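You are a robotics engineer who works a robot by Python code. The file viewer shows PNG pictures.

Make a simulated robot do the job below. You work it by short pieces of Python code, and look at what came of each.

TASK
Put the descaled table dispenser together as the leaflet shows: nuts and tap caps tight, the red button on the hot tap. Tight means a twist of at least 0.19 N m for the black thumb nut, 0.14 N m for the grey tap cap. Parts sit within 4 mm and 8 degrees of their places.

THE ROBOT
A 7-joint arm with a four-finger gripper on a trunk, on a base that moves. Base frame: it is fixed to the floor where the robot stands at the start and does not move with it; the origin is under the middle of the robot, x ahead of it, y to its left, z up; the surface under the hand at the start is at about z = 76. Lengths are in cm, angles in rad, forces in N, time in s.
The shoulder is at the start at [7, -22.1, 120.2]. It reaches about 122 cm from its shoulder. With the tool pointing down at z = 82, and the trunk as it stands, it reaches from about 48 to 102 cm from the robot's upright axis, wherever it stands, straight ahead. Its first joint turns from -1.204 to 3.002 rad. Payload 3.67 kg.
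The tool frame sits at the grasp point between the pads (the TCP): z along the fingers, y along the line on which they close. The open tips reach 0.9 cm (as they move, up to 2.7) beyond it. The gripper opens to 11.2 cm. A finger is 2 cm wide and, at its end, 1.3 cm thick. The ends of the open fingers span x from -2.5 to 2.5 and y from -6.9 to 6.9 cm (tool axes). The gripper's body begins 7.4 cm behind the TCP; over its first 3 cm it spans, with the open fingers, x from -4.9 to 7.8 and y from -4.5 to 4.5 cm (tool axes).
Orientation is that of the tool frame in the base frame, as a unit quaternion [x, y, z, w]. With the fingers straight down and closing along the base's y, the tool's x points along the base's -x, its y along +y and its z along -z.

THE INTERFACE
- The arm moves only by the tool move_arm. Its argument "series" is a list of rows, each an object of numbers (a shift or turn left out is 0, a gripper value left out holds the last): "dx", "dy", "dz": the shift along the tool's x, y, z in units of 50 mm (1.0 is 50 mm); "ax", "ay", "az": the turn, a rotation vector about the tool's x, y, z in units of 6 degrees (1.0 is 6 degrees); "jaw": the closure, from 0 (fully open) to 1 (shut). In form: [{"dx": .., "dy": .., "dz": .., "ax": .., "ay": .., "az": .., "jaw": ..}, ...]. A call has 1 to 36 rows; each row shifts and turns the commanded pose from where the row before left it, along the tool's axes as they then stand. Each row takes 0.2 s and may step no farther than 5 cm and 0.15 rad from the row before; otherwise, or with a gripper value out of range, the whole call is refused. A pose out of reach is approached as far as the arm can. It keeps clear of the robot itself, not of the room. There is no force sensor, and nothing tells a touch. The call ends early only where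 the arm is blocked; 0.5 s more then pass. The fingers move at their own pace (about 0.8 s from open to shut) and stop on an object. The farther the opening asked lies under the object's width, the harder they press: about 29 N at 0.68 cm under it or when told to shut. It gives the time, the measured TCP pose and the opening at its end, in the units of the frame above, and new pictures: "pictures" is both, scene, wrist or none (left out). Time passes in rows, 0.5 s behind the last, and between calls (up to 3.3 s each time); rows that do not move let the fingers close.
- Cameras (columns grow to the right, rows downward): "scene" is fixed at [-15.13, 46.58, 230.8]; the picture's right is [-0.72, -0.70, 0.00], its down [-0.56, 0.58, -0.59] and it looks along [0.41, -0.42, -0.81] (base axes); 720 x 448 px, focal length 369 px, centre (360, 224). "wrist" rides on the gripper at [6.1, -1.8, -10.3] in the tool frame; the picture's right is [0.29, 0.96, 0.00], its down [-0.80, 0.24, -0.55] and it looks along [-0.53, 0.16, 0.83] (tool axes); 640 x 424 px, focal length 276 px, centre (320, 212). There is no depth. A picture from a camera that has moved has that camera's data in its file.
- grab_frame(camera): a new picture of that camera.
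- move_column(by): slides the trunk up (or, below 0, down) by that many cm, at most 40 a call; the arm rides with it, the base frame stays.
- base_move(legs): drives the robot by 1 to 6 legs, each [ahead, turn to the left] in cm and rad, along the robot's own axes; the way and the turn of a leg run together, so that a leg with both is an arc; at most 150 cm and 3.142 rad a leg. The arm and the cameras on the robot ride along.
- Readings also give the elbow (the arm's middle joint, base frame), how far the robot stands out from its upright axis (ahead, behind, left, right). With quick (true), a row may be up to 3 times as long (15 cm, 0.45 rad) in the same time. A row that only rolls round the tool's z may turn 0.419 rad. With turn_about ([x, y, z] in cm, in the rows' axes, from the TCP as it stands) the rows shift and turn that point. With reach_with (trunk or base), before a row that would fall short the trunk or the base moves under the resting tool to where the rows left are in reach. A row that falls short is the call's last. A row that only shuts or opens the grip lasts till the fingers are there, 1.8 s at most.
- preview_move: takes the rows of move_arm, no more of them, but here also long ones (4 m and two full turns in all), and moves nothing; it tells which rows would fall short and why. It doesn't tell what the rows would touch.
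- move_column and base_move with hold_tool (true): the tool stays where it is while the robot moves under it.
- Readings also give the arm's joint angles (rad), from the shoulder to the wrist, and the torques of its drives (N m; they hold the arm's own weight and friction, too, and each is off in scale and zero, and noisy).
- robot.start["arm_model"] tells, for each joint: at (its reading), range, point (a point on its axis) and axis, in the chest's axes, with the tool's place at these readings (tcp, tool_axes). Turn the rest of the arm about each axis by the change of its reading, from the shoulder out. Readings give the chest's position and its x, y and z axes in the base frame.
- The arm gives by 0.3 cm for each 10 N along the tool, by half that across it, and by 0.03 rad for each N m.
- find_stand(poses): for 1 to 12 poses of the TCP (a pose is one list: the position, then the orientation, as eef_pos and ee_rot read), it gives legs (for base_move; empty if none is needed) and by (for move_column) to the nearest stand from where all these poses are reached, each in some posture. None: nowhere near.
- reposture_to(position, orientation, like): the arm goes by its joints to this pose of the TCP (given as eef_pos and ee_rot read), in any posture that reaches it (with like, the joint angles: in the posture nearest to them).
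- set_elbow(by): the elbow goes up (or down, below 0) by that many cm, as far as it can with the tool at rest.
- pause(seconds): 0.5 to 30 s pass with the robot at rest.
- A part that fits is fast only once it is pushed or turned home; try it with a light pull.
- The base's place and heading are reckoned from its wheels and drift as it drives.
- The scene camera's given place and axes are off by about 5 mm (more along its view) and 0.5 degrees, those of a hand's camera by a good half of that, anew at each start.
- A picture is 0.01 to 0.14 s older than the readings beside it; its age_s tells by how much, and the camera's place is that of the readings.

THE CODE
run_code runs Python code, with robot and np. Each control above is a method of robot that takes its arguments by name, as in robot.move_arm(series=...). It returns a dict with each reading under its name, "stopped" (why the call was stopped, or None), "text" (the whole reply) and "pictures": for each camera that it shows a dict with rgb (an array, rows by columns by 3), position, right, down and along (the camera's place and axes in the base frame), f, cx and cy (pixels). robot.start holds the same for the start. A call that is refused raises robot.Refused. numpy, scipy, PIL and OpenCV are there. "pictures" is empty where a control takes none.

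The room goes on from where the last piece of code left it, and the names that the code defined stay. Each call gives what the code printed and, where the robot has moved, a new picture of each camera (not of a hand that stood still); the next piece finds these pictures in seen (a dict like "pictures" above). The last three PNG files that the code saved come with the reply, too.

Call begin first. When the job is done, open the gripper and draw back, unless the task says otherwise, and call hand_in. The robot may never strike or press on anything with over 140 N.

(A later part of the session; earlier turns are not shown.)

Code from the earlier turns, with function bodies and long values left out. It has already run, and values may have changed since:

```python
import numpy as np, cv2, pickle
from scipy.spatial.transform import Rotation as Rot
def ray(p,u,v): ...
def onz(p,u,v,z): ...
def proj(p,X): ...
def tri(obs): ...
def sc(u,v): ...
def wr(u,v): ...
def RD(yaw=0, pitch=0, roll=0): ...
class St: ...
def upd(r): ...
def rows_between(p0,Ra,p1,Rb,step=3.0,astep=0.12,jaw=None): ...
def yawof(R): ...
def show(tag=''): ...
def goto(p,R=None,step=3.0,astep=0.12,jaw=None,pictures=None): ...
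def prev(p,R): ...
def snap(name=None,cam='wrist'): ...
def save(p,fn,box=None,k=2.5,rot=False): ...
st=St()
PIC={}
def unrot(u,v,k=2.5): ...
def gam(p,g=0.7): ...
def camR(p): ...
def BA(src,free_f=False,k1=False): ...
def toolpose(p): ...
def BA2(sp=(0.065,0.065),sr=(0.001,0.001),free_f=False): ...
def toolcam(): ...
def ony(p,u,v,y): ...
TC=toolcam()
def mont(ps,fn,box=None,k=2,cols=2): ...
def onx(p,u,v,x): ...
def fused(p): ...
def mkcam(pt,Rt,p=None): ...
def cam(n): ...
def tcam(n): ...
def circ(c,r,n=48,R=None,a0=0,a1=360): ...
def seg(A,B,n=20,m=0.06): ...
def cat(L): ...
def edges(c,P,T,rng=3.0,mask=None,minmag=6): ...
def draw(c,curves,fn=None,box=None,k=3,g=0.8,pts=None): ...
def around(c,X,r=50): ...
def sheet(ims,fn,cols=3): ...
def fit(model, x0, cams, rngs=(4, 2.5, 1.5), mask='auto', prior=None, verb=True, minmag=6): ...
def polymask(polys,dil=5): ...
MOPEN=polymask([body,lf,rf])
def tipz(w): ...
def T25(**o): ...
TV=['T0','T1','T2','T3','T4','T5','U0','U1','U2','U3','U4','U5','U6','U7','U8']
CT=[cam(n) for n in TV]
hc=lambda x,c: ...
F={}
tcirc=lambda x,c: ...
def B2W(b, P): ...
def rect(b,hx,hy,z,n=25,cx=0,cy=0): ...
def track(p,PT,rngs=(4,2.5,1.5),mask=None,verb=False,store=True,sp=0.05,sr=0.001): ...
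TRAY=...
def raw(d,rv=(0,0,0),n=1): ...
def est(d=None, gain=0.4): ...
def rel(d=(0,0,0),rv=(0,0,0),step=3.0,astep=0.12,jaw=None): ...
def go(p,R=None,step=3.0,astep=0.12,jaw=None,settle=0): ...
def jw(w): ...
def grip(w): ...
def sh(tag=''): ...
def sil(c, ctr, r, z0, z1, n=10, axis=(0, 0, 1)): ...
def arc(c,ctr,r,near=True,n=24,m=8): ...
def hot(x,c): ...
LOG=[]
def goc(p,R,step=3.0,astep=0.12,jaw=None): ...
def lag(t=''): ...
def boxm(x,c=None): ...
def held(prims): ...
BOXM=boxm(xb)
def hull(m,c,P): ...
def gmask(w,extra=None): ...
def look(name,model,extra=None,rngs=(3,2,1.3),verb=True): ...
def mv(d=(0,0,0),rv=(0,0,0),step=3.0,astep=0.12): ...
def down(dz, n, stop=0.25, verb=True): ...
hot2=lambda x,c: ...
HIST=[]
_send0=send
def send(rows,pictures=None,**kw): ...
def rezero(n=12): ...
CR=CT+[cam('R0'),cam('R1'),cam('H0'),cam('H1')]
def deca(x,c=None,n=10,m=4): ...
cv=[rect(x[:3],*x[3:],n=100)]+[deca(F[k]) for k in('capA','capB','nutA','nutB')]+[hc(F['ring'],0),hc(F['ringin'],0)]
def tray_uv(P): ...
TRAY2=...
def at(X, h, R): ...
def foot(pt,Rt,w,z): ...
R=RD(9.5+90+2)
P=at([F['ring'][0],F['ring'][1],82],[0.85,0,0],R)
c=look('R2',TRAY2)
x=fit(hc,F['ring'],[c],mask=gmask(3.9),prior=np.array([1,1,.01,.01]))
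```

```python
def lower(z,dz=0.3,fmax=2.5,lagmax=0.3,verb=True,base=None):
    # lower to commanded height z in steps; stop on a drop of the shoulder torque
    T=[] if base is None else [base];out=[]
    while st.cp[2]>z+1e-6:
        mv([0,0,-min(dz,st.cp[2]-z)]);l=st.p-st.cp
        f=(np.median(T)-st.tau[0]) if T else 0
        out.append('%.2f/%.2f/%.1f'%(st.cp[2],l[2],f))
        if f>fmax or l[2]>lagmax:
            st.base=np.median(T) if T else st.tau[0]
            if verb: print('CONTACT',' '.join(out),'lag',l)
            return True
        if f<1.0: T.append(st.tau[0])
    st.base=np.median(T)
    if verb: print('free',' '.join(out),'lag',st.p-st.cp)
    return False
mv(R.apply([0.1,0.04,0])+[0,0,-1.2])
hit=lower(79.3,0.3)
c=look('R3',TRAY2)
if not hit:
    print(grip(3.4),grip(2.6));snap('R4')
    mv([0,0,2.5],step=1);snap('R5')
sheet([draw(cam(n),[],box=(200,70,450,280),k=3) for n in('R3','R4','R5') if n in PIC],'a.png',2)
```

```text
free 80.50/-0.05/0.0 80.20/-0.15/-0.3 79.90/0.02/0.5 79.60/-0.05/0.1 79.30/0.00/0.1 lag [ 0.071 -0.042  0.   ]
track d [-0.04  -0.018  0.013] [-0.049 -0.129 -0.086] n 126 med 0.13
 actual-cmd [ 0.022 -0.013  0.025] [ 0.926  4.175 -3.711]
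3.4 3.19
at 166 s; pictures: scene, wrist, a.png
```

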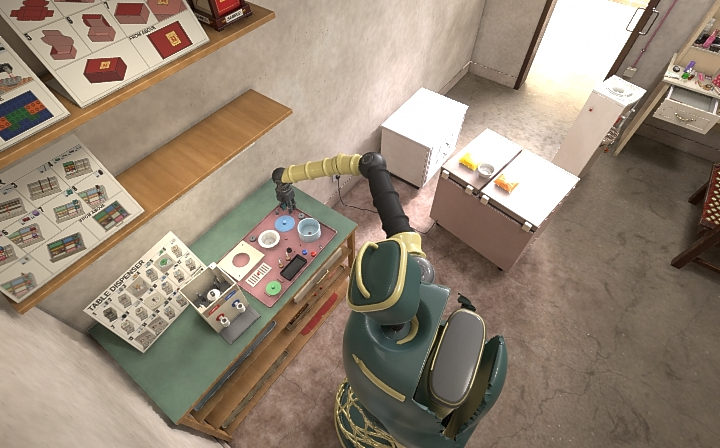

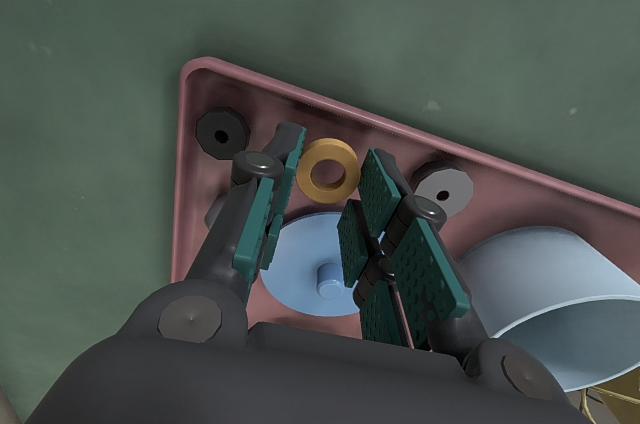

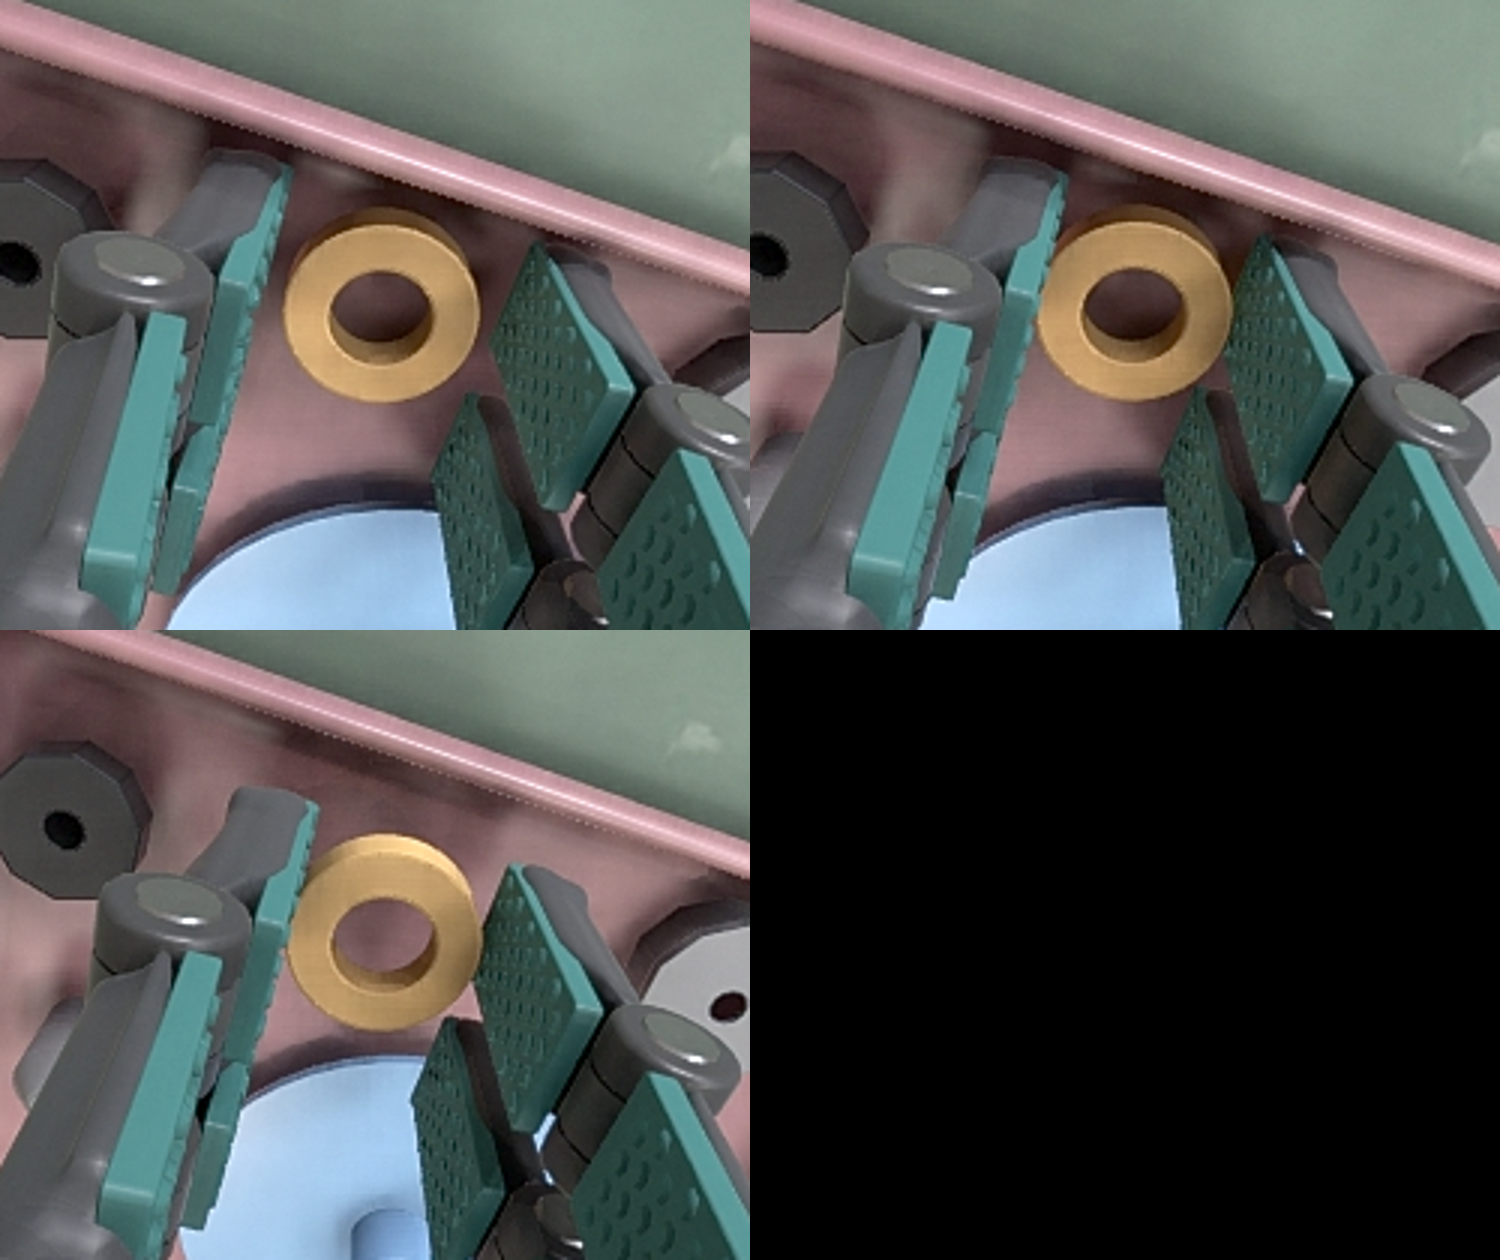

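```python
rm=held([('c',0,1.596,40),('c',0,0.848,30),('near',-0.75,1.6)])
xr=fit(rm,[0.8,0,1.9,0,0],[tcam('R5')],prior=np.array([1,1,.3,.05,.05]))
goc([94,-12,90],R);R=RD(49.25);goc([78,5,102],R,astep=0.14);goc([74,25,107],R)
hr=xr[:3].copy();NECK=np.array([74.36,42.22,93.55])
goc(at([NECK[0],NECK[1],105],hr,R),R);
goc(at([NECK[0],NECK[1],98],hr,R),R,step=2)
ex=np.r_[rm(xr,TC)[0]]
c=look('R6',BOXM,ex)
xr=fit(rm,xr,[tcam('R6')],prior=np.array([1,1,.3,.05,.05]))
hot3=lambda x,c: cat([arc(c,[x[0],x[1],x[2]-2.34],2.5,True,40,-30),arc(c,[x[0],x[1],x[2]-2.665],2.734,False,20),circ([x[0],x[1],x[2]],0.508,24)])
x=fit(hot3,NECK,[c],mask=gmask(3.2,ex),prior=np.array([1,1,.2]))
draw(c,[hot3(x,c),c['pt']+c['Rt'].apply(ex),BOXM],'a.png',box=(200,30,450,250),k=5);
```

```text
fit [ 0.797 -0.01   1.894 -0.014  0.006] n 98 med 0.20 inl 0.85
track d [-0.161  0.018  0.042] [-4.146 -0.231  0.245] n 164 med 0.22
 actual-cmd [ 0.131  0.201 -0.098] [-4.142 -1.894 -3.147]
fit [ 0.785 -0.01   1.936  0.03  -0.023] n 99 med 0.17 inl 0.94
fit [74.312 42.221 93.529] n 51 med 0.05 inl 0.96
at 176 s; pictures: scene, wrist, a.png
```

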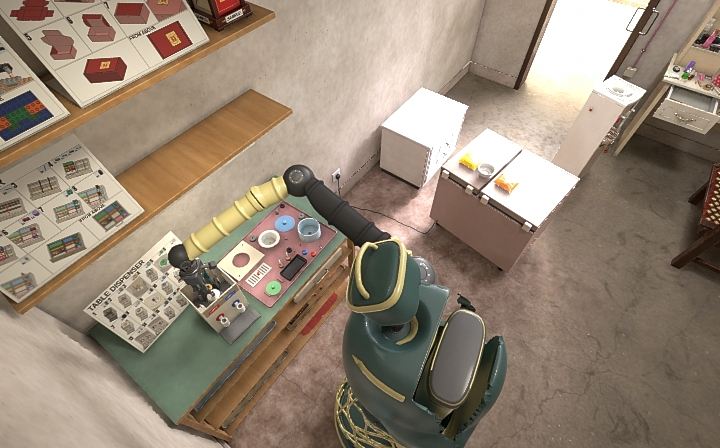

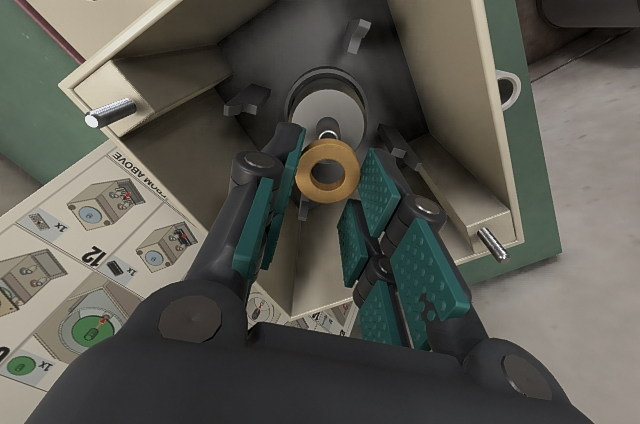

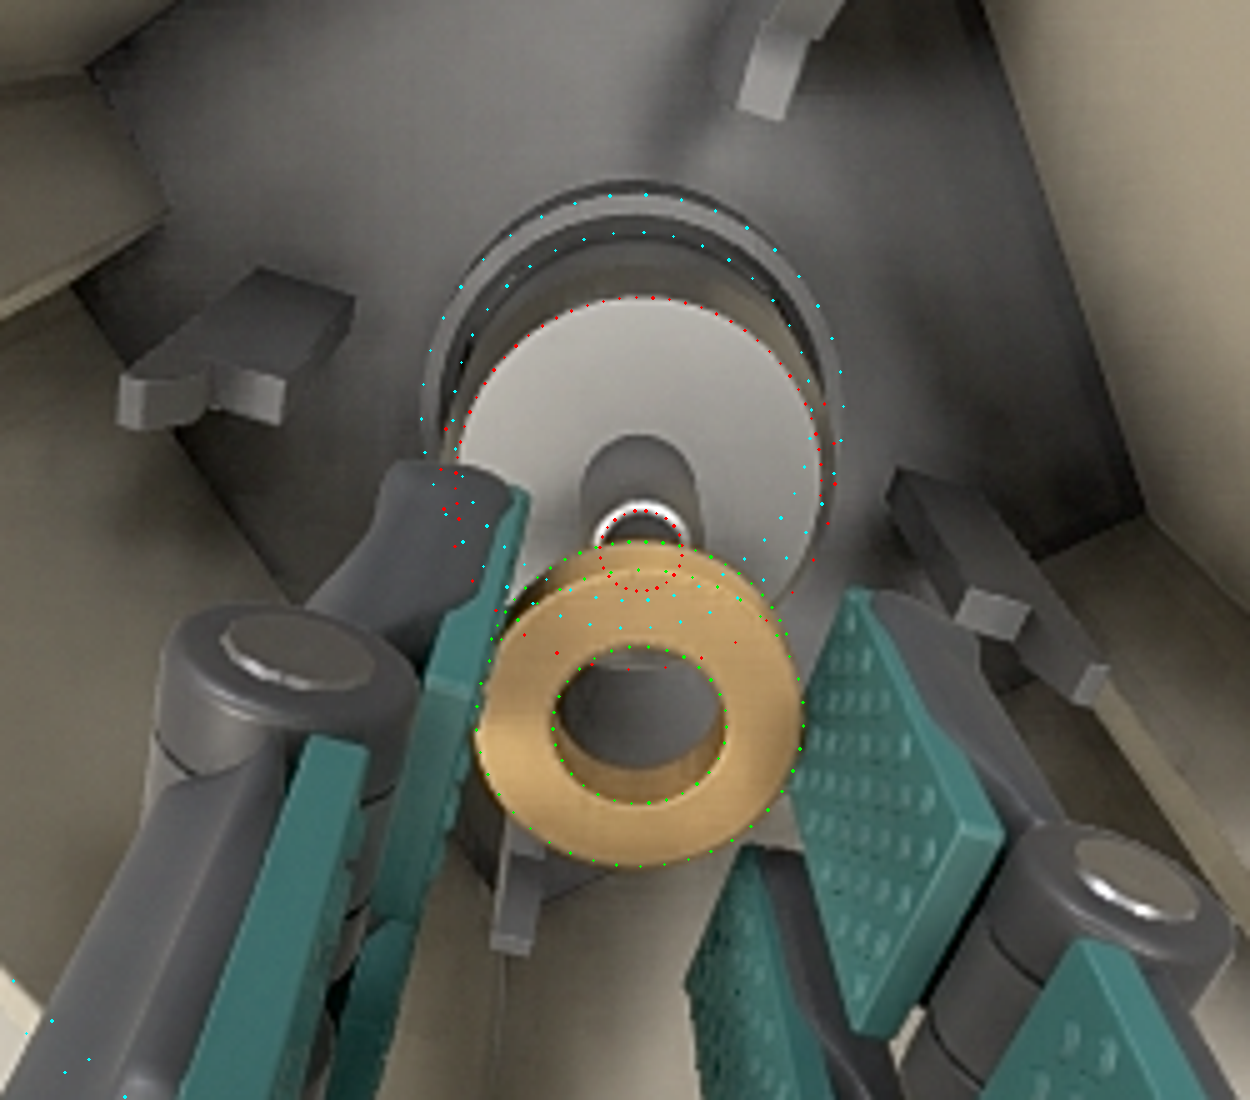

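```python
hr=np.array([0.79,-0.01,1.9])
def err(c,X,h):
    e=np.array(X[:3])-(c['pt']+c['Rt'].apply(h));print('  target - held',e);return e
e=err(c,x,hr);mv([e[0],e[1],0]);mv([0,0,-3.2],step=1.5)
c=look('R7',BOXM,ex);x=fit(hot3,x,[c],mask=gmask(3.2,ex),prior=np.array([1,1,.1]));e=err(c,x,hr)
draw(c,[hot3(x,c),c['pt']+c['Rt'].apply(ex)],'a.png',box=(250,70,410,230),k=7);
mv([e[0],e[1],0])
c=look('R8',BOXM,ex);x=fit(hot3,x,[c],mask=gmask(3.2,ex),prior=np.array([1,1,.1]));e=err(c,x,hr)
```

```text
target - held [-0.185 -0.199 -4.368]
track d [-0.015 -0.025  0.059] [-1.971  0.21  -0.672] n 118 med 0.30
 actual-cmd [ 0.168  0.144 -0.076] [-0.812 -1.374 -3.296]
fit [74.313 42.232 93.529] n 29 med 0.06 inl 1.00
  target - held [-0.035  0.062 -1.188]
track d [0.043 0.014 0.021] [-1.529 -1.245 -0.58 ] n 118 med 0.27
 actual-cmd [ 0.173  0.127 -0.038] [-0.893 -2.347 -1.455]
fit [74.315 42.222 93.524] n 30 med 0.05 inl 1.00
  target - held [-0.006  0.008 -1.232]
at 179 s; pictures: scene, wrist, a.png
```

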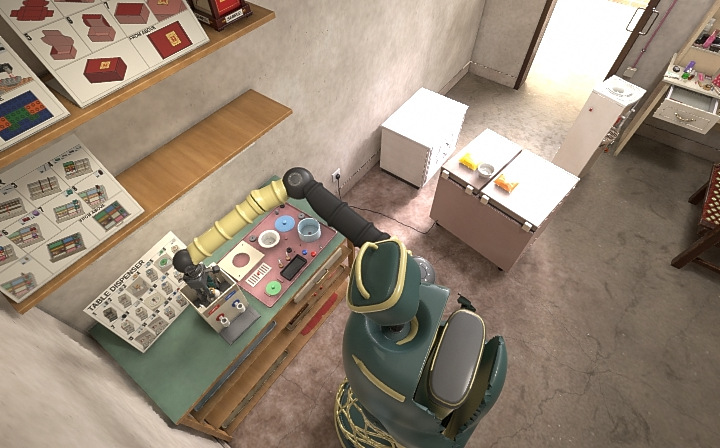

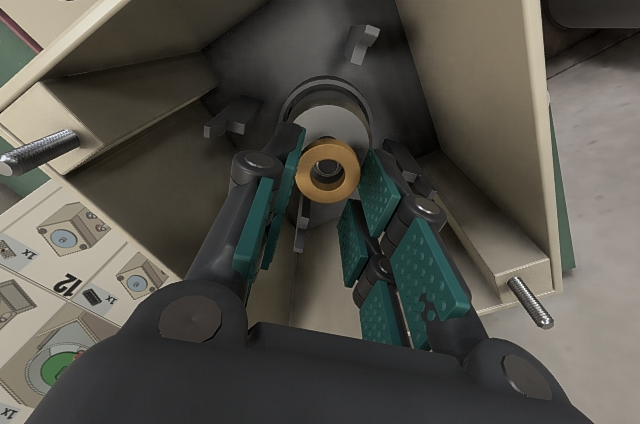

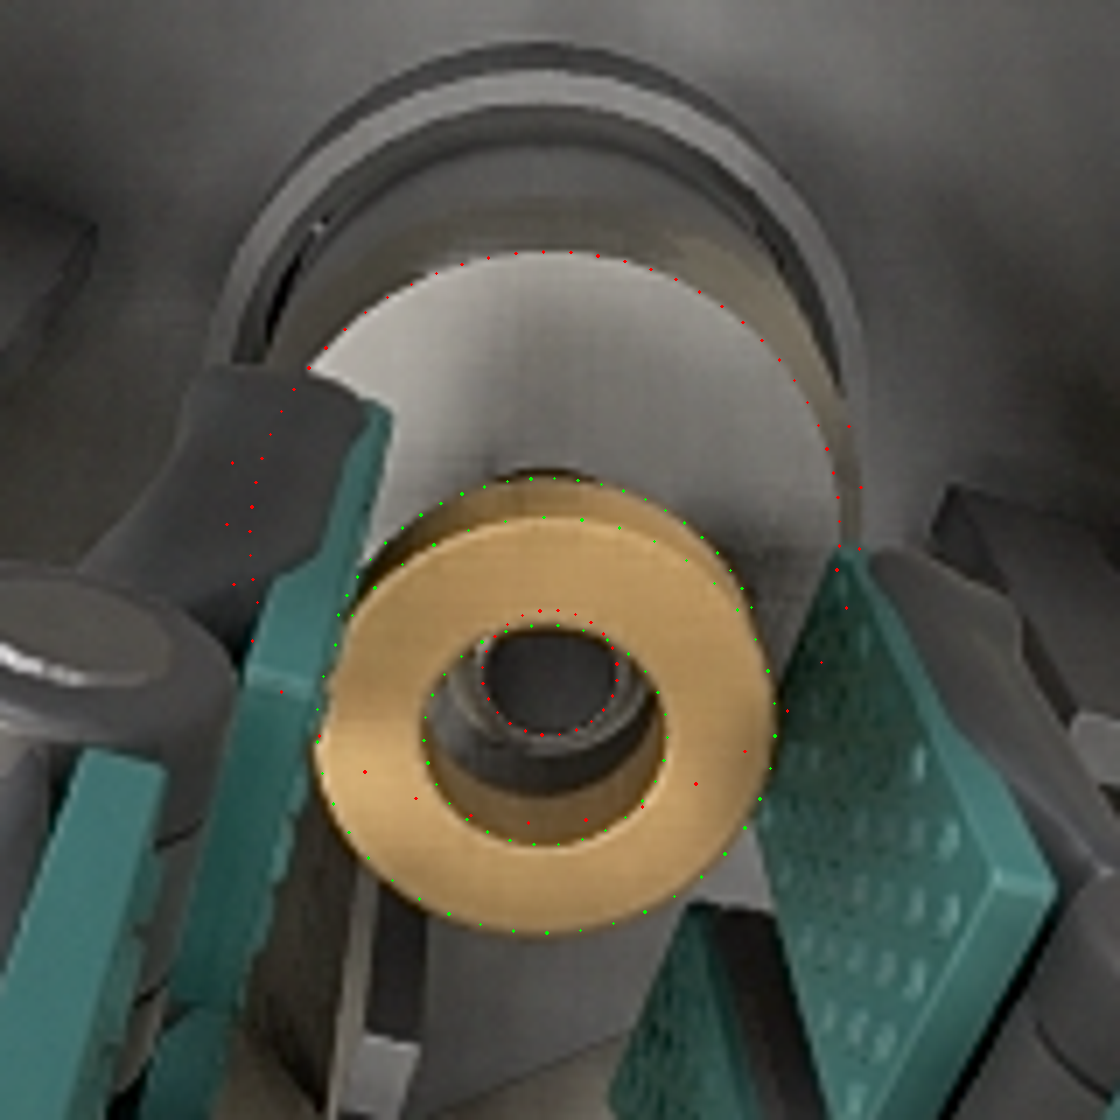

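```python
print(st.cp)
hit=lower(94.3,0.25)
if not hit: hit=lower(93.5,0.12,base=st.base)
c=look('R9',BOXM,ex);xr2=fit(rm,xr,[tcam('R9')],prior=np.array([1,1,.3,.05,.05]));print('ring top',c['pt']+c['Rt'].apply(xr2[:3]))
draw(c,[hot3(x,c),c['pt']+c['Rt'].apply(ex)],'a.png',box=(250,70,410,230),k=7);
```

```text
[74.652 42.693 96.694]
free 96.44/-0.12/0.0 96.19/0.05/0.1 95.94/-0.03/0.2 95.69/-0.22/0.2 95.44/-0.19/-0.5 95.19/-0.02/-0.3 94.94/-0.03/1.4 94.69/-0.07/-0.2 94.44/-0.09/0.4 94.30/0.04/0.3 lag [0.258 0.167 0.04 ]
CONTACT 94.18/-0.09/-0.2 94.06/-0.10/0.4 93.94/-0.09/-0.8 93.82/0.05/0.5 93.70/0.16/2.5 93.58/0.28/4.2 lag [0.178 0.177 0.28 ]
track d [ 0.029  0.027 -0.014] [-0.017 -0.209 -5.566] n 73 med 0.20
 actual-cmd [0.154 0.155 0.274] [ 1.767  0.681 -8.438]
fit [ 0.776 -0.005  1.958  0.006 -0.021] n 94 med 0.22 inl 0.86
ring top [74.297 42.264 91.895]
at 187 s; pictures: scene, wrist, a.png
```

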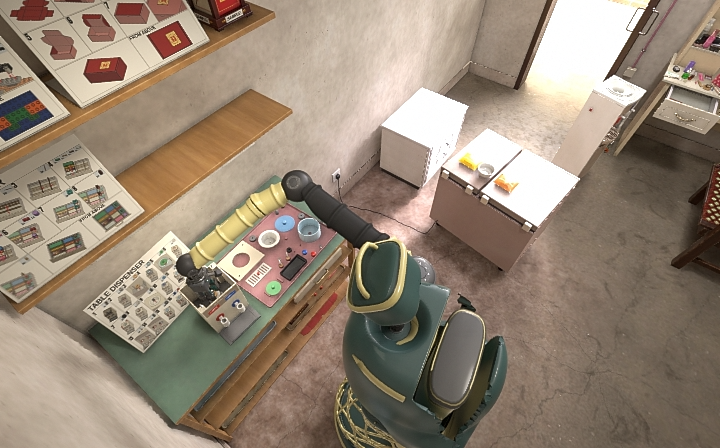

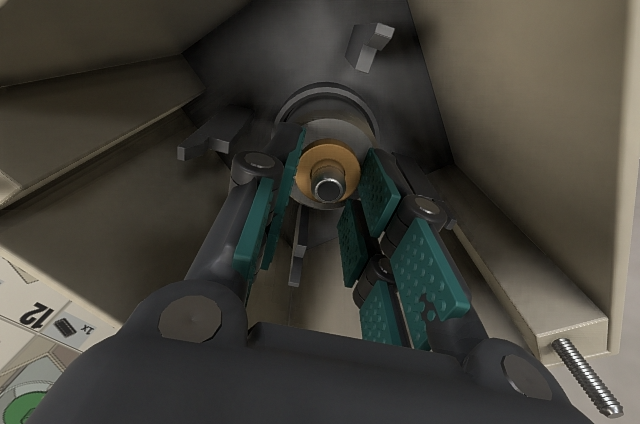

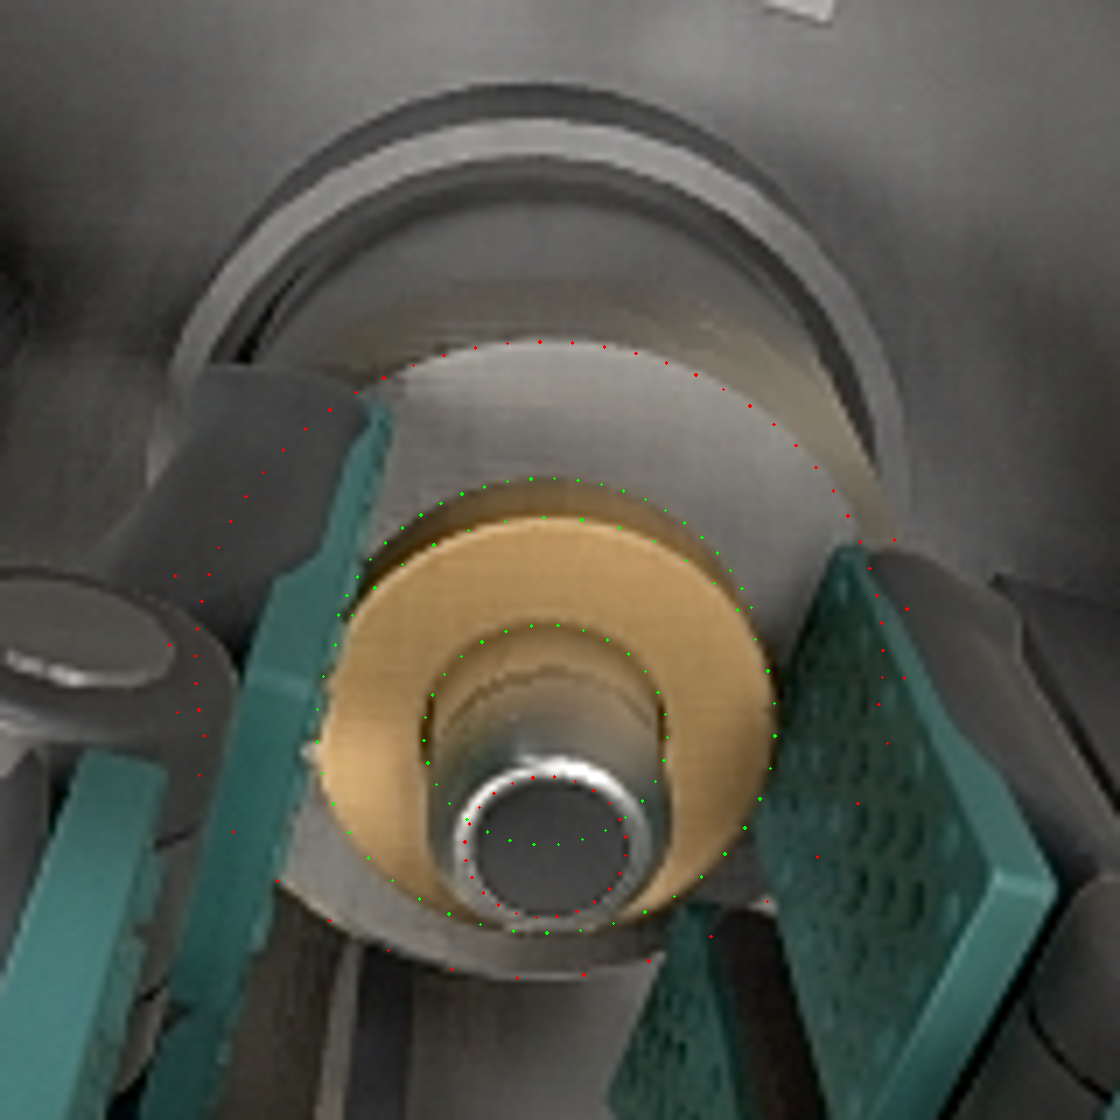

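```python
mv([0,0,0.25]);grip(3.9);mv([0,0,6],step=1.5);grip(11.2)
c=look('R10',BOXM);xx=fit(hc,[74.33,42.22,91.93,1.596],[c],prior=np.array([1,1,.3,.01]))
mv([0,0,7]);R=RD(4.25);goc([74,20,107],R);goc([77.8,-11.4,90],R)
c=look('C0',TRAY2)
def cold(x,c): return cat([circ(x[:3],x[3],60),circ(x[:3],x[4],60),circ([x[0],x[1],x[5]],x[6],24),arc(c,[x[0],x[1],x[7]],x[8],True,20)])
TRAY3=cat([hc(F[k],0) for k in('cuprim','cupin','lid','coldhole')]+[tcirc(F['green'],0),rect(F['grid'][:3],*F['grid'][3:]),rect(F['plate'][:3],*F['plate'][3:])])
for n in TV: track(n,TRAY3,rngs=(2,1.3))
CT=[cam(n) for n in TV]
F['cold']=x=fit(cold,[77.78,-11.39,82.55,5.46,5.2,76.93,0.864,76.6,5.4],[c,cam('R1')]+CT,rngs=(1.5,1.2,1))
draw(c,[cold(x,c)],'a.png',box=(180,0,480,300),k=4);draw(cam('U4'),[cold(x,cam('U4'))],'b.png',box=(260,60,430,230),k=7);draw(cam('R10'),[hc(xx,0)],'c.png',box=(220,50,420,250),k=4);
```

```text
track d [-0.121 -0.003  0.015] [-4.627 -0.351 -0.127] n 190 med 0.26
 actual-cmd [ 0.177  0.154 -0.057] [-2.368 -0.823 -4.019]
fit [74.329 42.233 91.833  1.595] n 64 med 0.05 inl 1.00
track d [ 0.031 -0.047 -0.003] [1.733 1.081 0.783] n 203 med 0.11
 actual-cmd [ 0.094  0.046 -0.215] [5.726 4.976 0.155]
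fit [ 77.759 -11.402  82.618   5.474   5.176  76.909   0.868  76.563   5.455] n 1735 med 0.18 inl 0.96
at 196 s; pictures: scene, wrist, a.png, b.png, c.png
```

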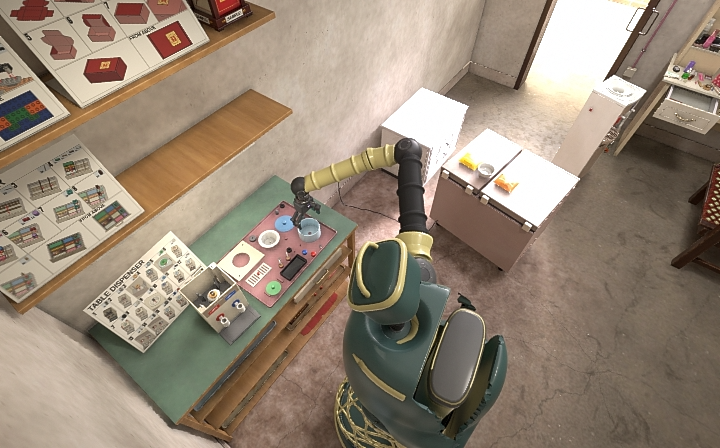

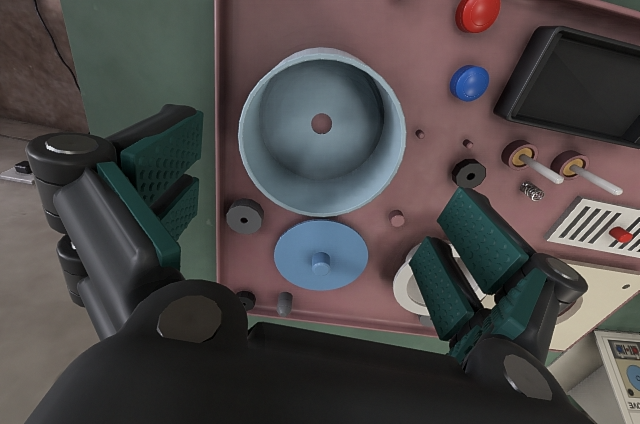

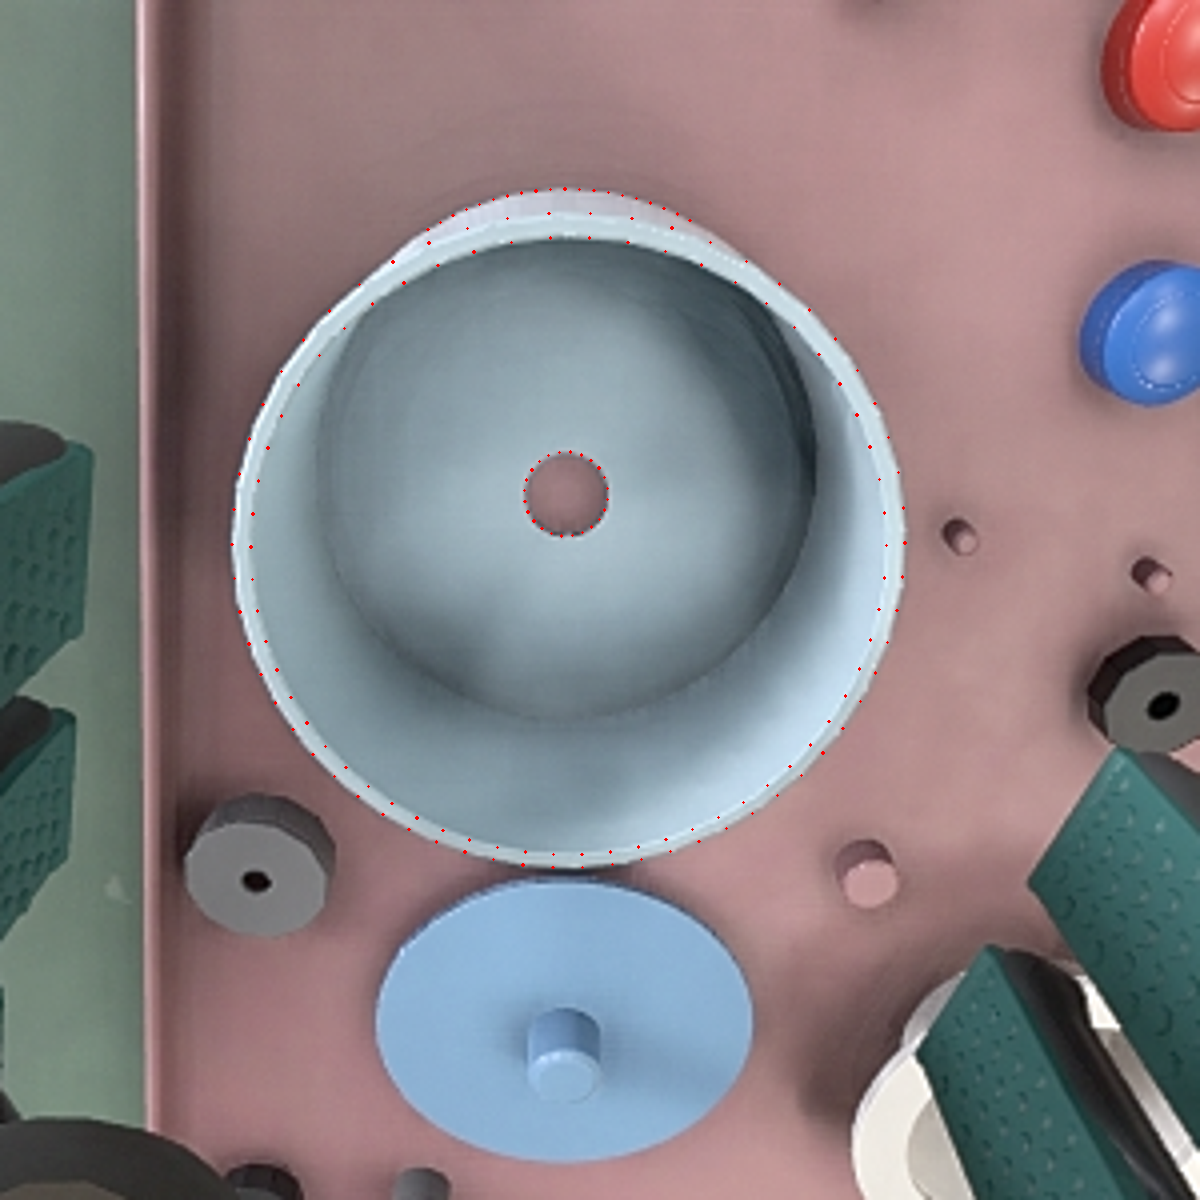

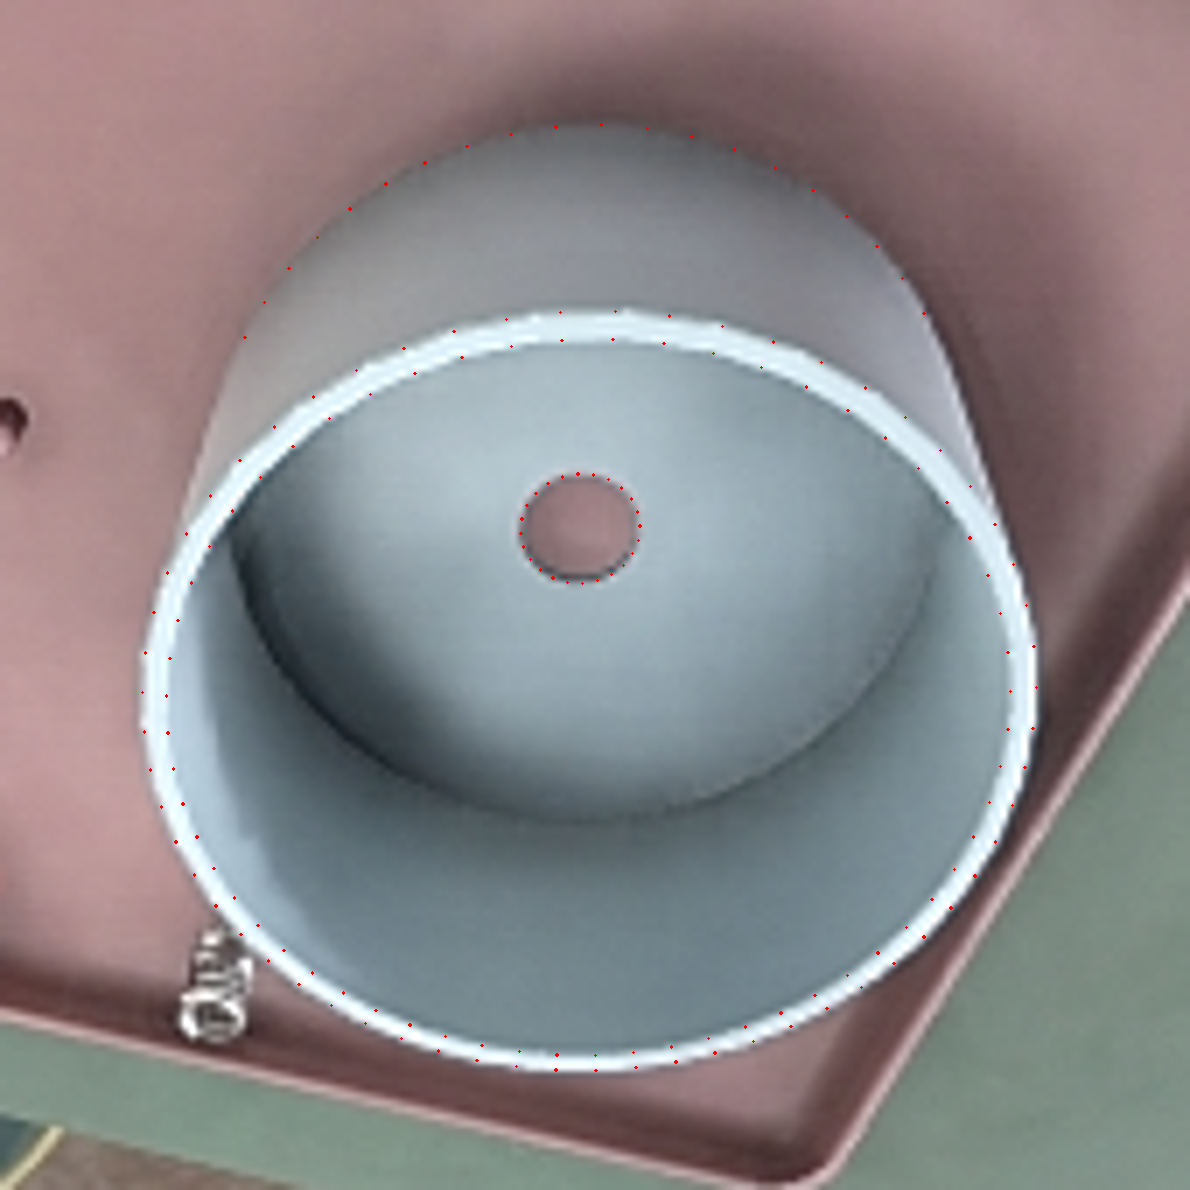

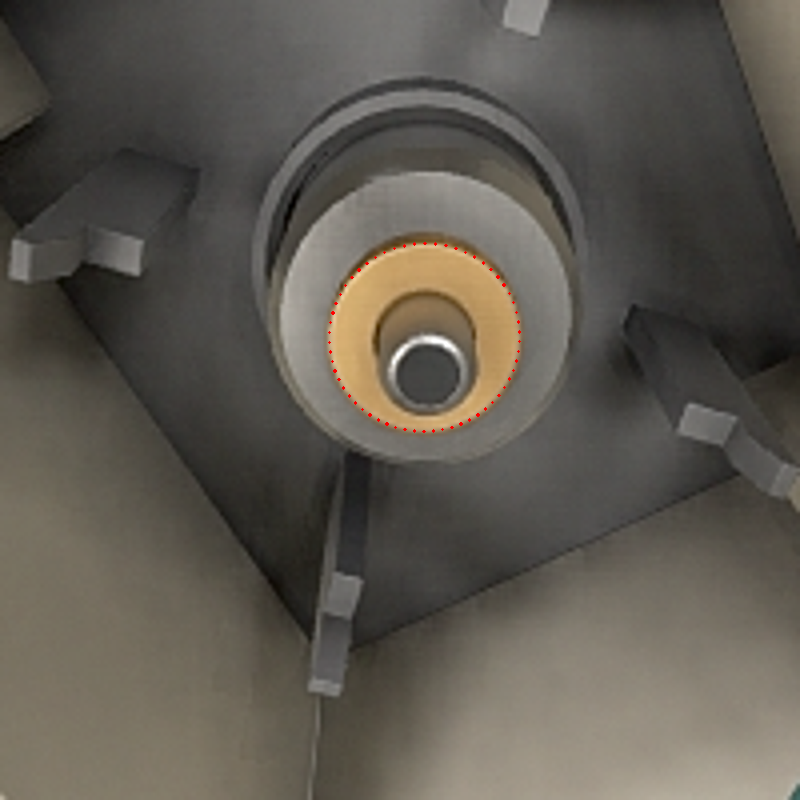

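```python
COLD=F['cold'].copy()
def cold2(x,c): return cat([circ([x[0],x[1],x[2]],5.474,60),circ([x[0],x[1],x[2]],5.176,60),circ([x[0],x[1],x[2]-5.709],0.868,24)])
goc([77.76-0.09,-11.40-0.05,84.4],R,step=2)
for i in range(3):
    c=look('C1',TRAY2,verb=False);x=fit(cold2,COLD[:3],[c],rngs=(2,1.2),prior=np.array([1,1,.3]));e=err(c,x,[0.1,0,0])
    if np.abs(e[:2]).max()<0.04: break
    mv([e[0],e[1],0])
hit=lower(81.6,0.3)
c=look('C2',TRAY2);x=fit(cold2,COLD[:3],[c],rngs=(2,1.2),prior=np.array([1,1,.3]));e=err(c,x,[0.1,0,0])
draw(c,[cold2(x,c)],'a.png',k=2.5);
```

```text
fit [ 77.787 -11.39   82.593] n 146 med 0.22 inl 0.91
  target - held [ 0.118 -0.072 -1.63 ]
fit [ 77.784 -11.387  82.599] n 146 med 0.21 inl 0.90
  target - held [ 0.032  0.045 -1.642]
fit [ 77.786 -11.385  82.584] n 146 med 0.22 inl 0.86
  target - held [-0.021 -0.038 -1.677]
free 84.10/-0.08/0.0 83.80/-0.14/1.2 83.50/0.04/0.7 83.20/0.03/0.3 82.90/0.05/0.3 82.60/-0.10/0.5 82.30/-0.03/0.3 82.00/-0.02/-0.6 81.70/-0.17/-1.1 81.60/-0.03/-0.0 lag [ 0.04   0.078 -0.03 ]
track d [ 0.098  0.015 -0.027] [-0.69   0.785  0.248] n 91 med 0.12
 actual-cmd [ 0.129  0.104 -0.08 ] [-1.002  2.012 -0.196]
fit [ 77.785 -11.383  82.599] n 112 med 0.20 inl 0.89
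  target - held [-0.063 -0.002  1.079]
at 205 s; pictures: scene, wrist, a.png
```

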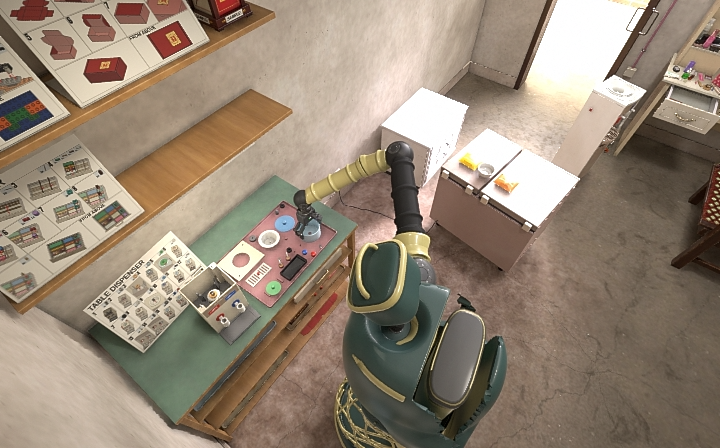

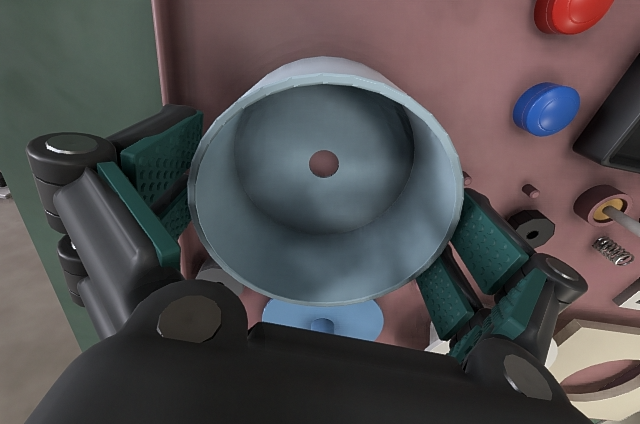

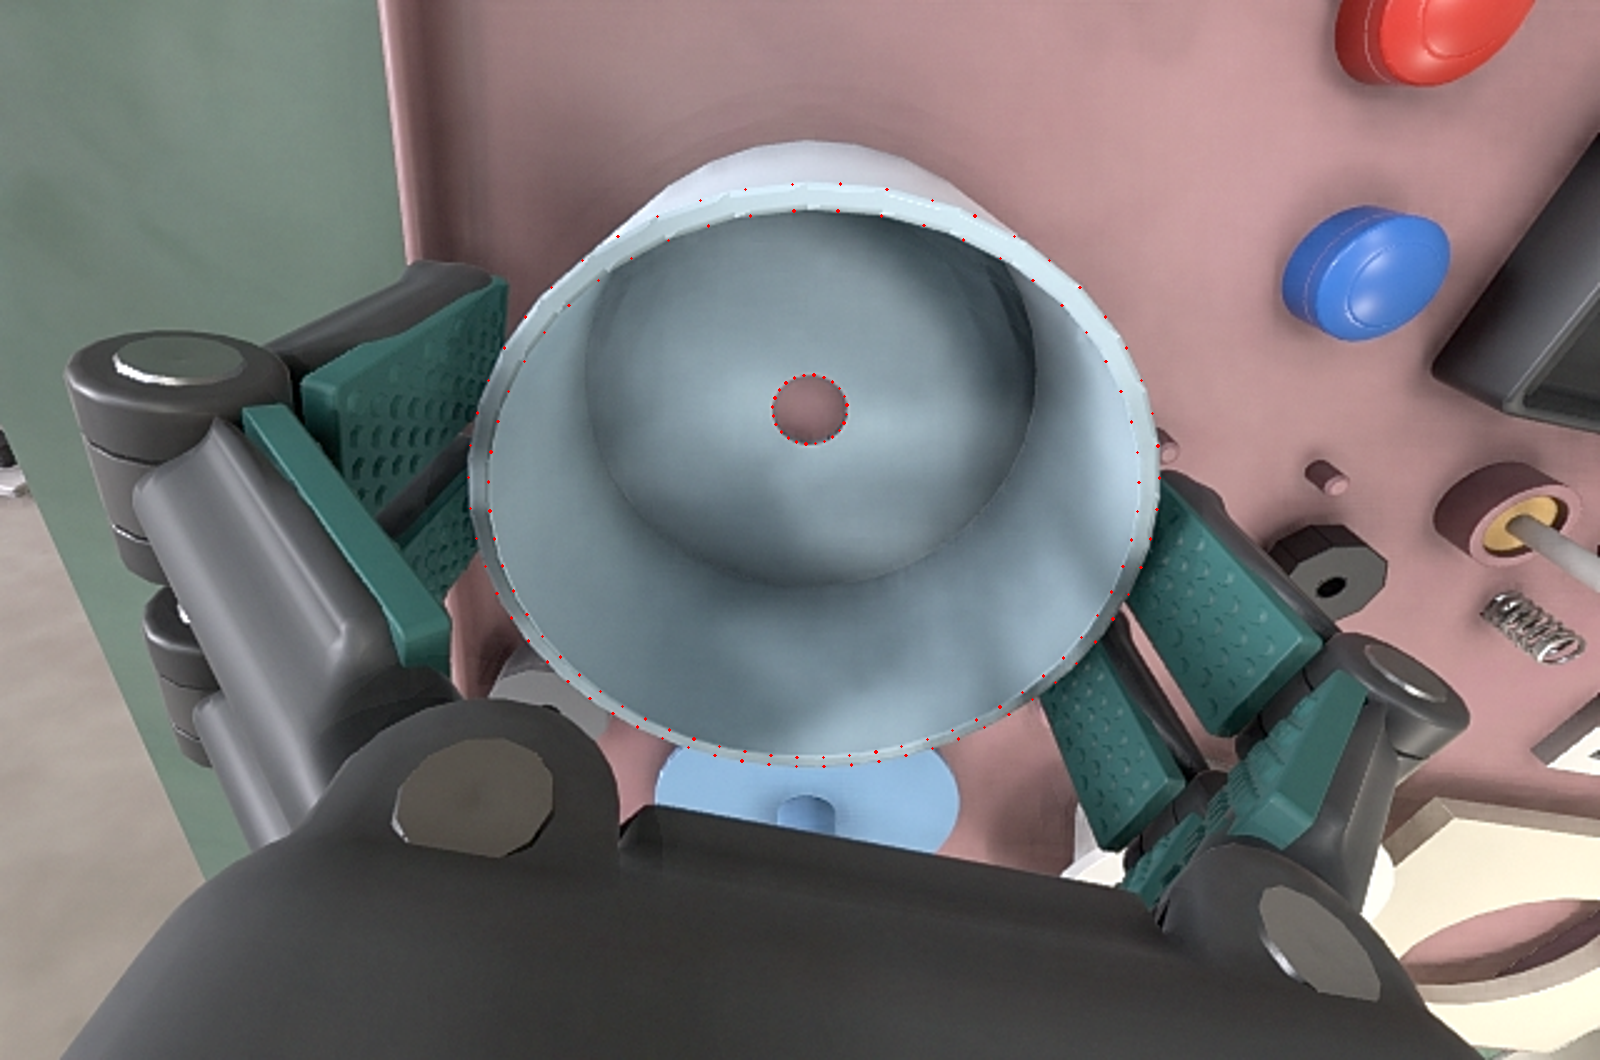

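```python
print(grip(10.35));mv([0,0,3],step=1);snap('C3')
cm=held([('c',5.709,5.474,60),('c',5.709,5.176,60),('c',0,0.868,24),('near',-0.346,5.455)])
xc=fit(cm,[0.15,0,4.62,0,0],[tcam('C3')],prior=np.array([1,1,.3,.05,.05]),rngs=(2.5,1.5,1.2))
print(st.w)
mv([0,0,8]);goc([76,15,108],R);NECK=np.array([74.32,42.23,93.53])
goc(at([NECK[0]-0.15,NECK[1]-0.15,103.5],xc[:3],R),R)
ex=cm(xc,TC)[0]
c=look('C4',BOXM,ex)
xc=fit(cm,xc,[tcam('C4')],prior=np.array([1,1,.3,.05,.05]),rngs=(2.5,1.5,1.2));e=err(c,NECK,xc[:3])
draw(c,[BOXM,c['pt']+c['Rt'].apply(ex)],'a.png',k=2.5);
```

```text
10.88
fit [ 0.144 -0.024  4.657 -0.001 -0.   ] n 172 med 0.20 inl 0.94
10.88
track d [ 0.024 -0.084  0.168] [-0.117 -0.04  -0.047] n 71 med 0.20
 actual-cmd [0.152 0.119 0.112] [-1.216  2.497 -1.304]
fit [ 0.141 -0.03   4.652 -0.    -0.   ] n 173 med 0.20 inl 0.88
  target - held [  0.007   0.042 -10.088]
at 213 s; pictures: scene, wrist, a.png
```

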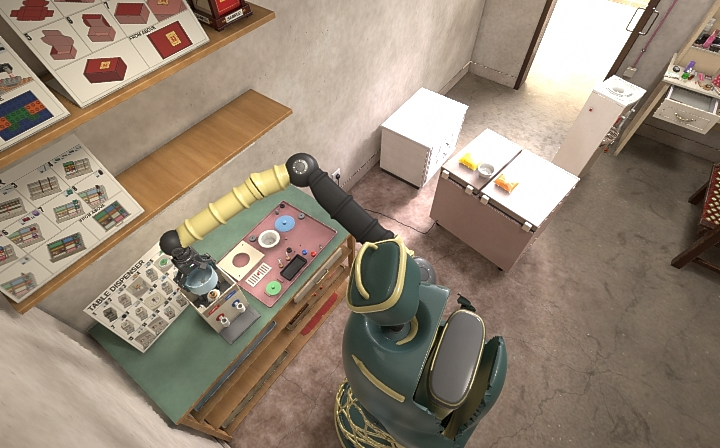

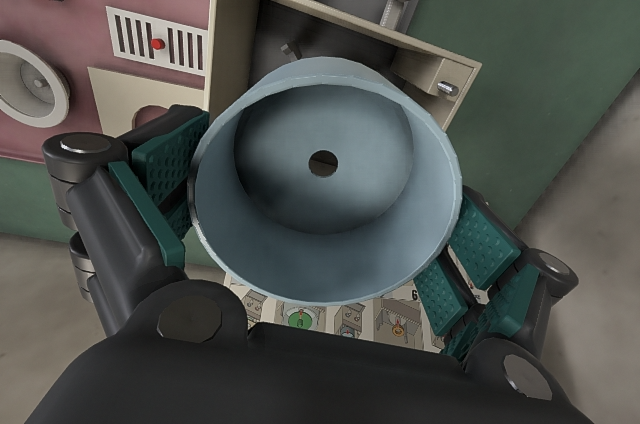

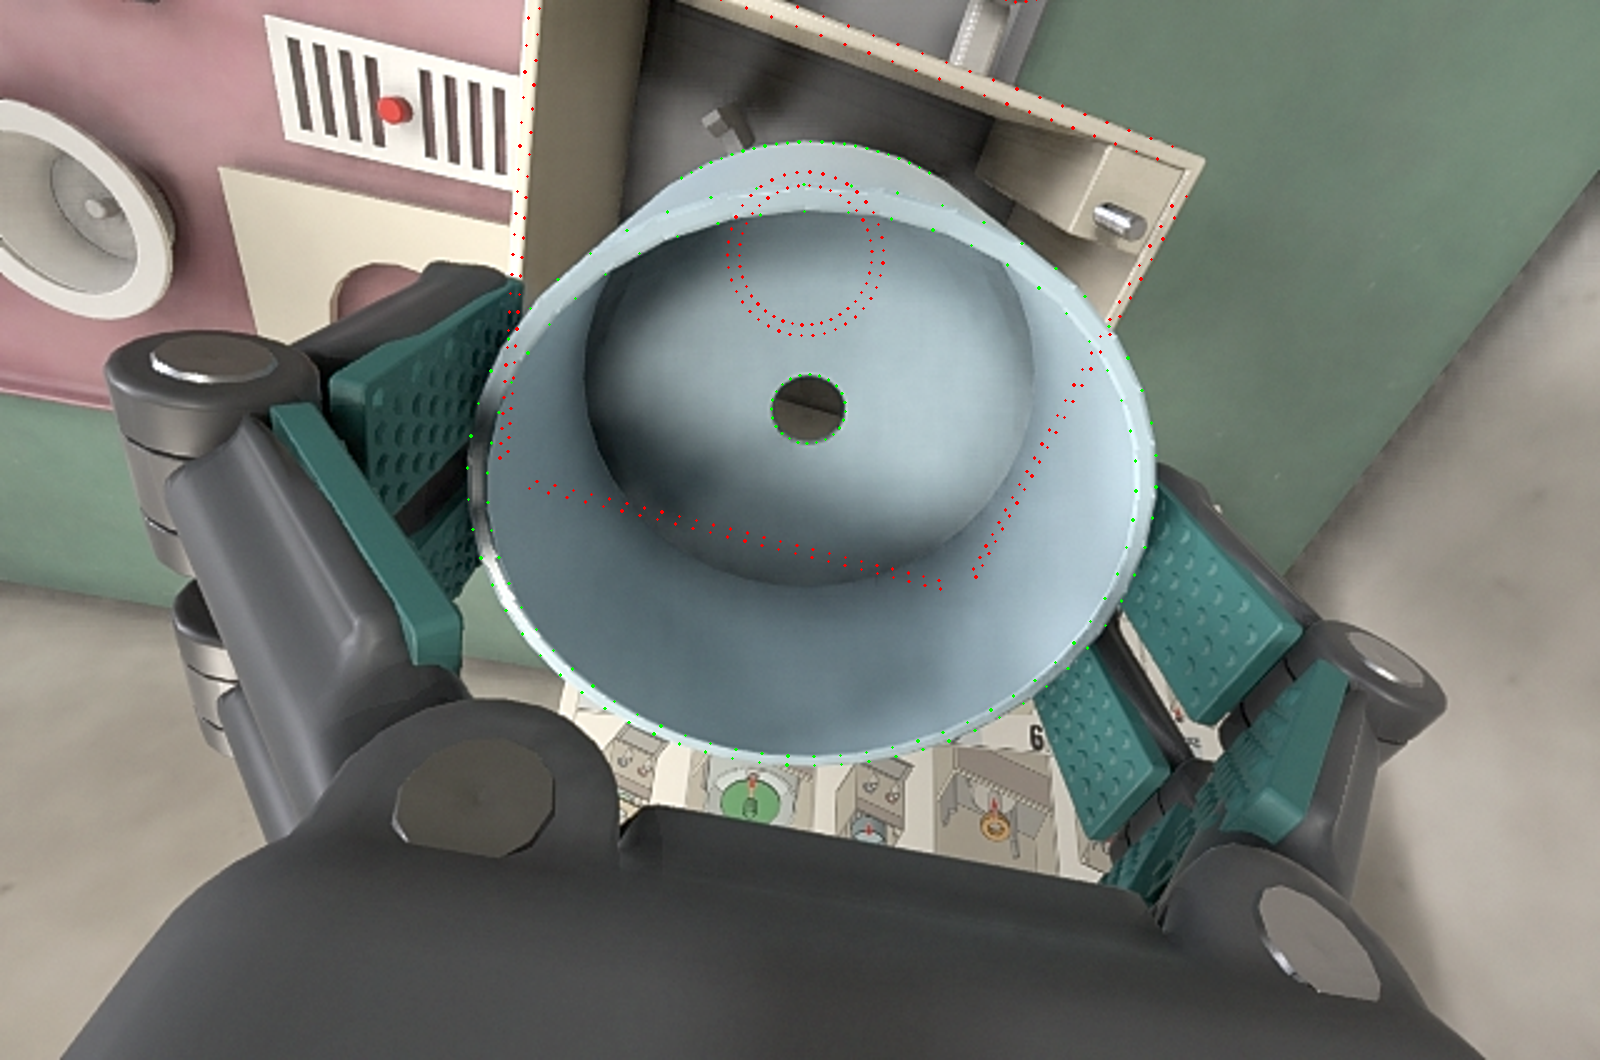

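```python
mv([0,0.03,-4],step=2);mv([0,0,-3],step=1.5);hit=lower(st.cp[2]-2.3,0.8)
c=look('C5',BOXM,ex);e=err(c,NECK,xc[:3])
draw(c,[BOXM,c['pt']+c['Rt'].apply(ex)],'a.png',k=2.5);
draw(c,[circ(NECK,0.508,24),c['pt']+c['Rt'].apply(ex)],'b.png',box=(293,133,353,193),k=14);
```

```text
free 100.36/-0.07/0.0 99.56/-0.05/-0.0 98.86/-0.07/-0.6 lag [ 0.219  0.186 -0.067]
track d [-0.069 -0.023  0.   ] [-0.237  0.575 -2.725] n 78 med 0.20
 actual-cmd [ 0.17   0.166 -0.036] [ 0.011  2.973 -2.406]
  target - held [-0.009 -0.041 -0.639]
at 218 s; pictures: scene, wrist, a.png, b.png
```

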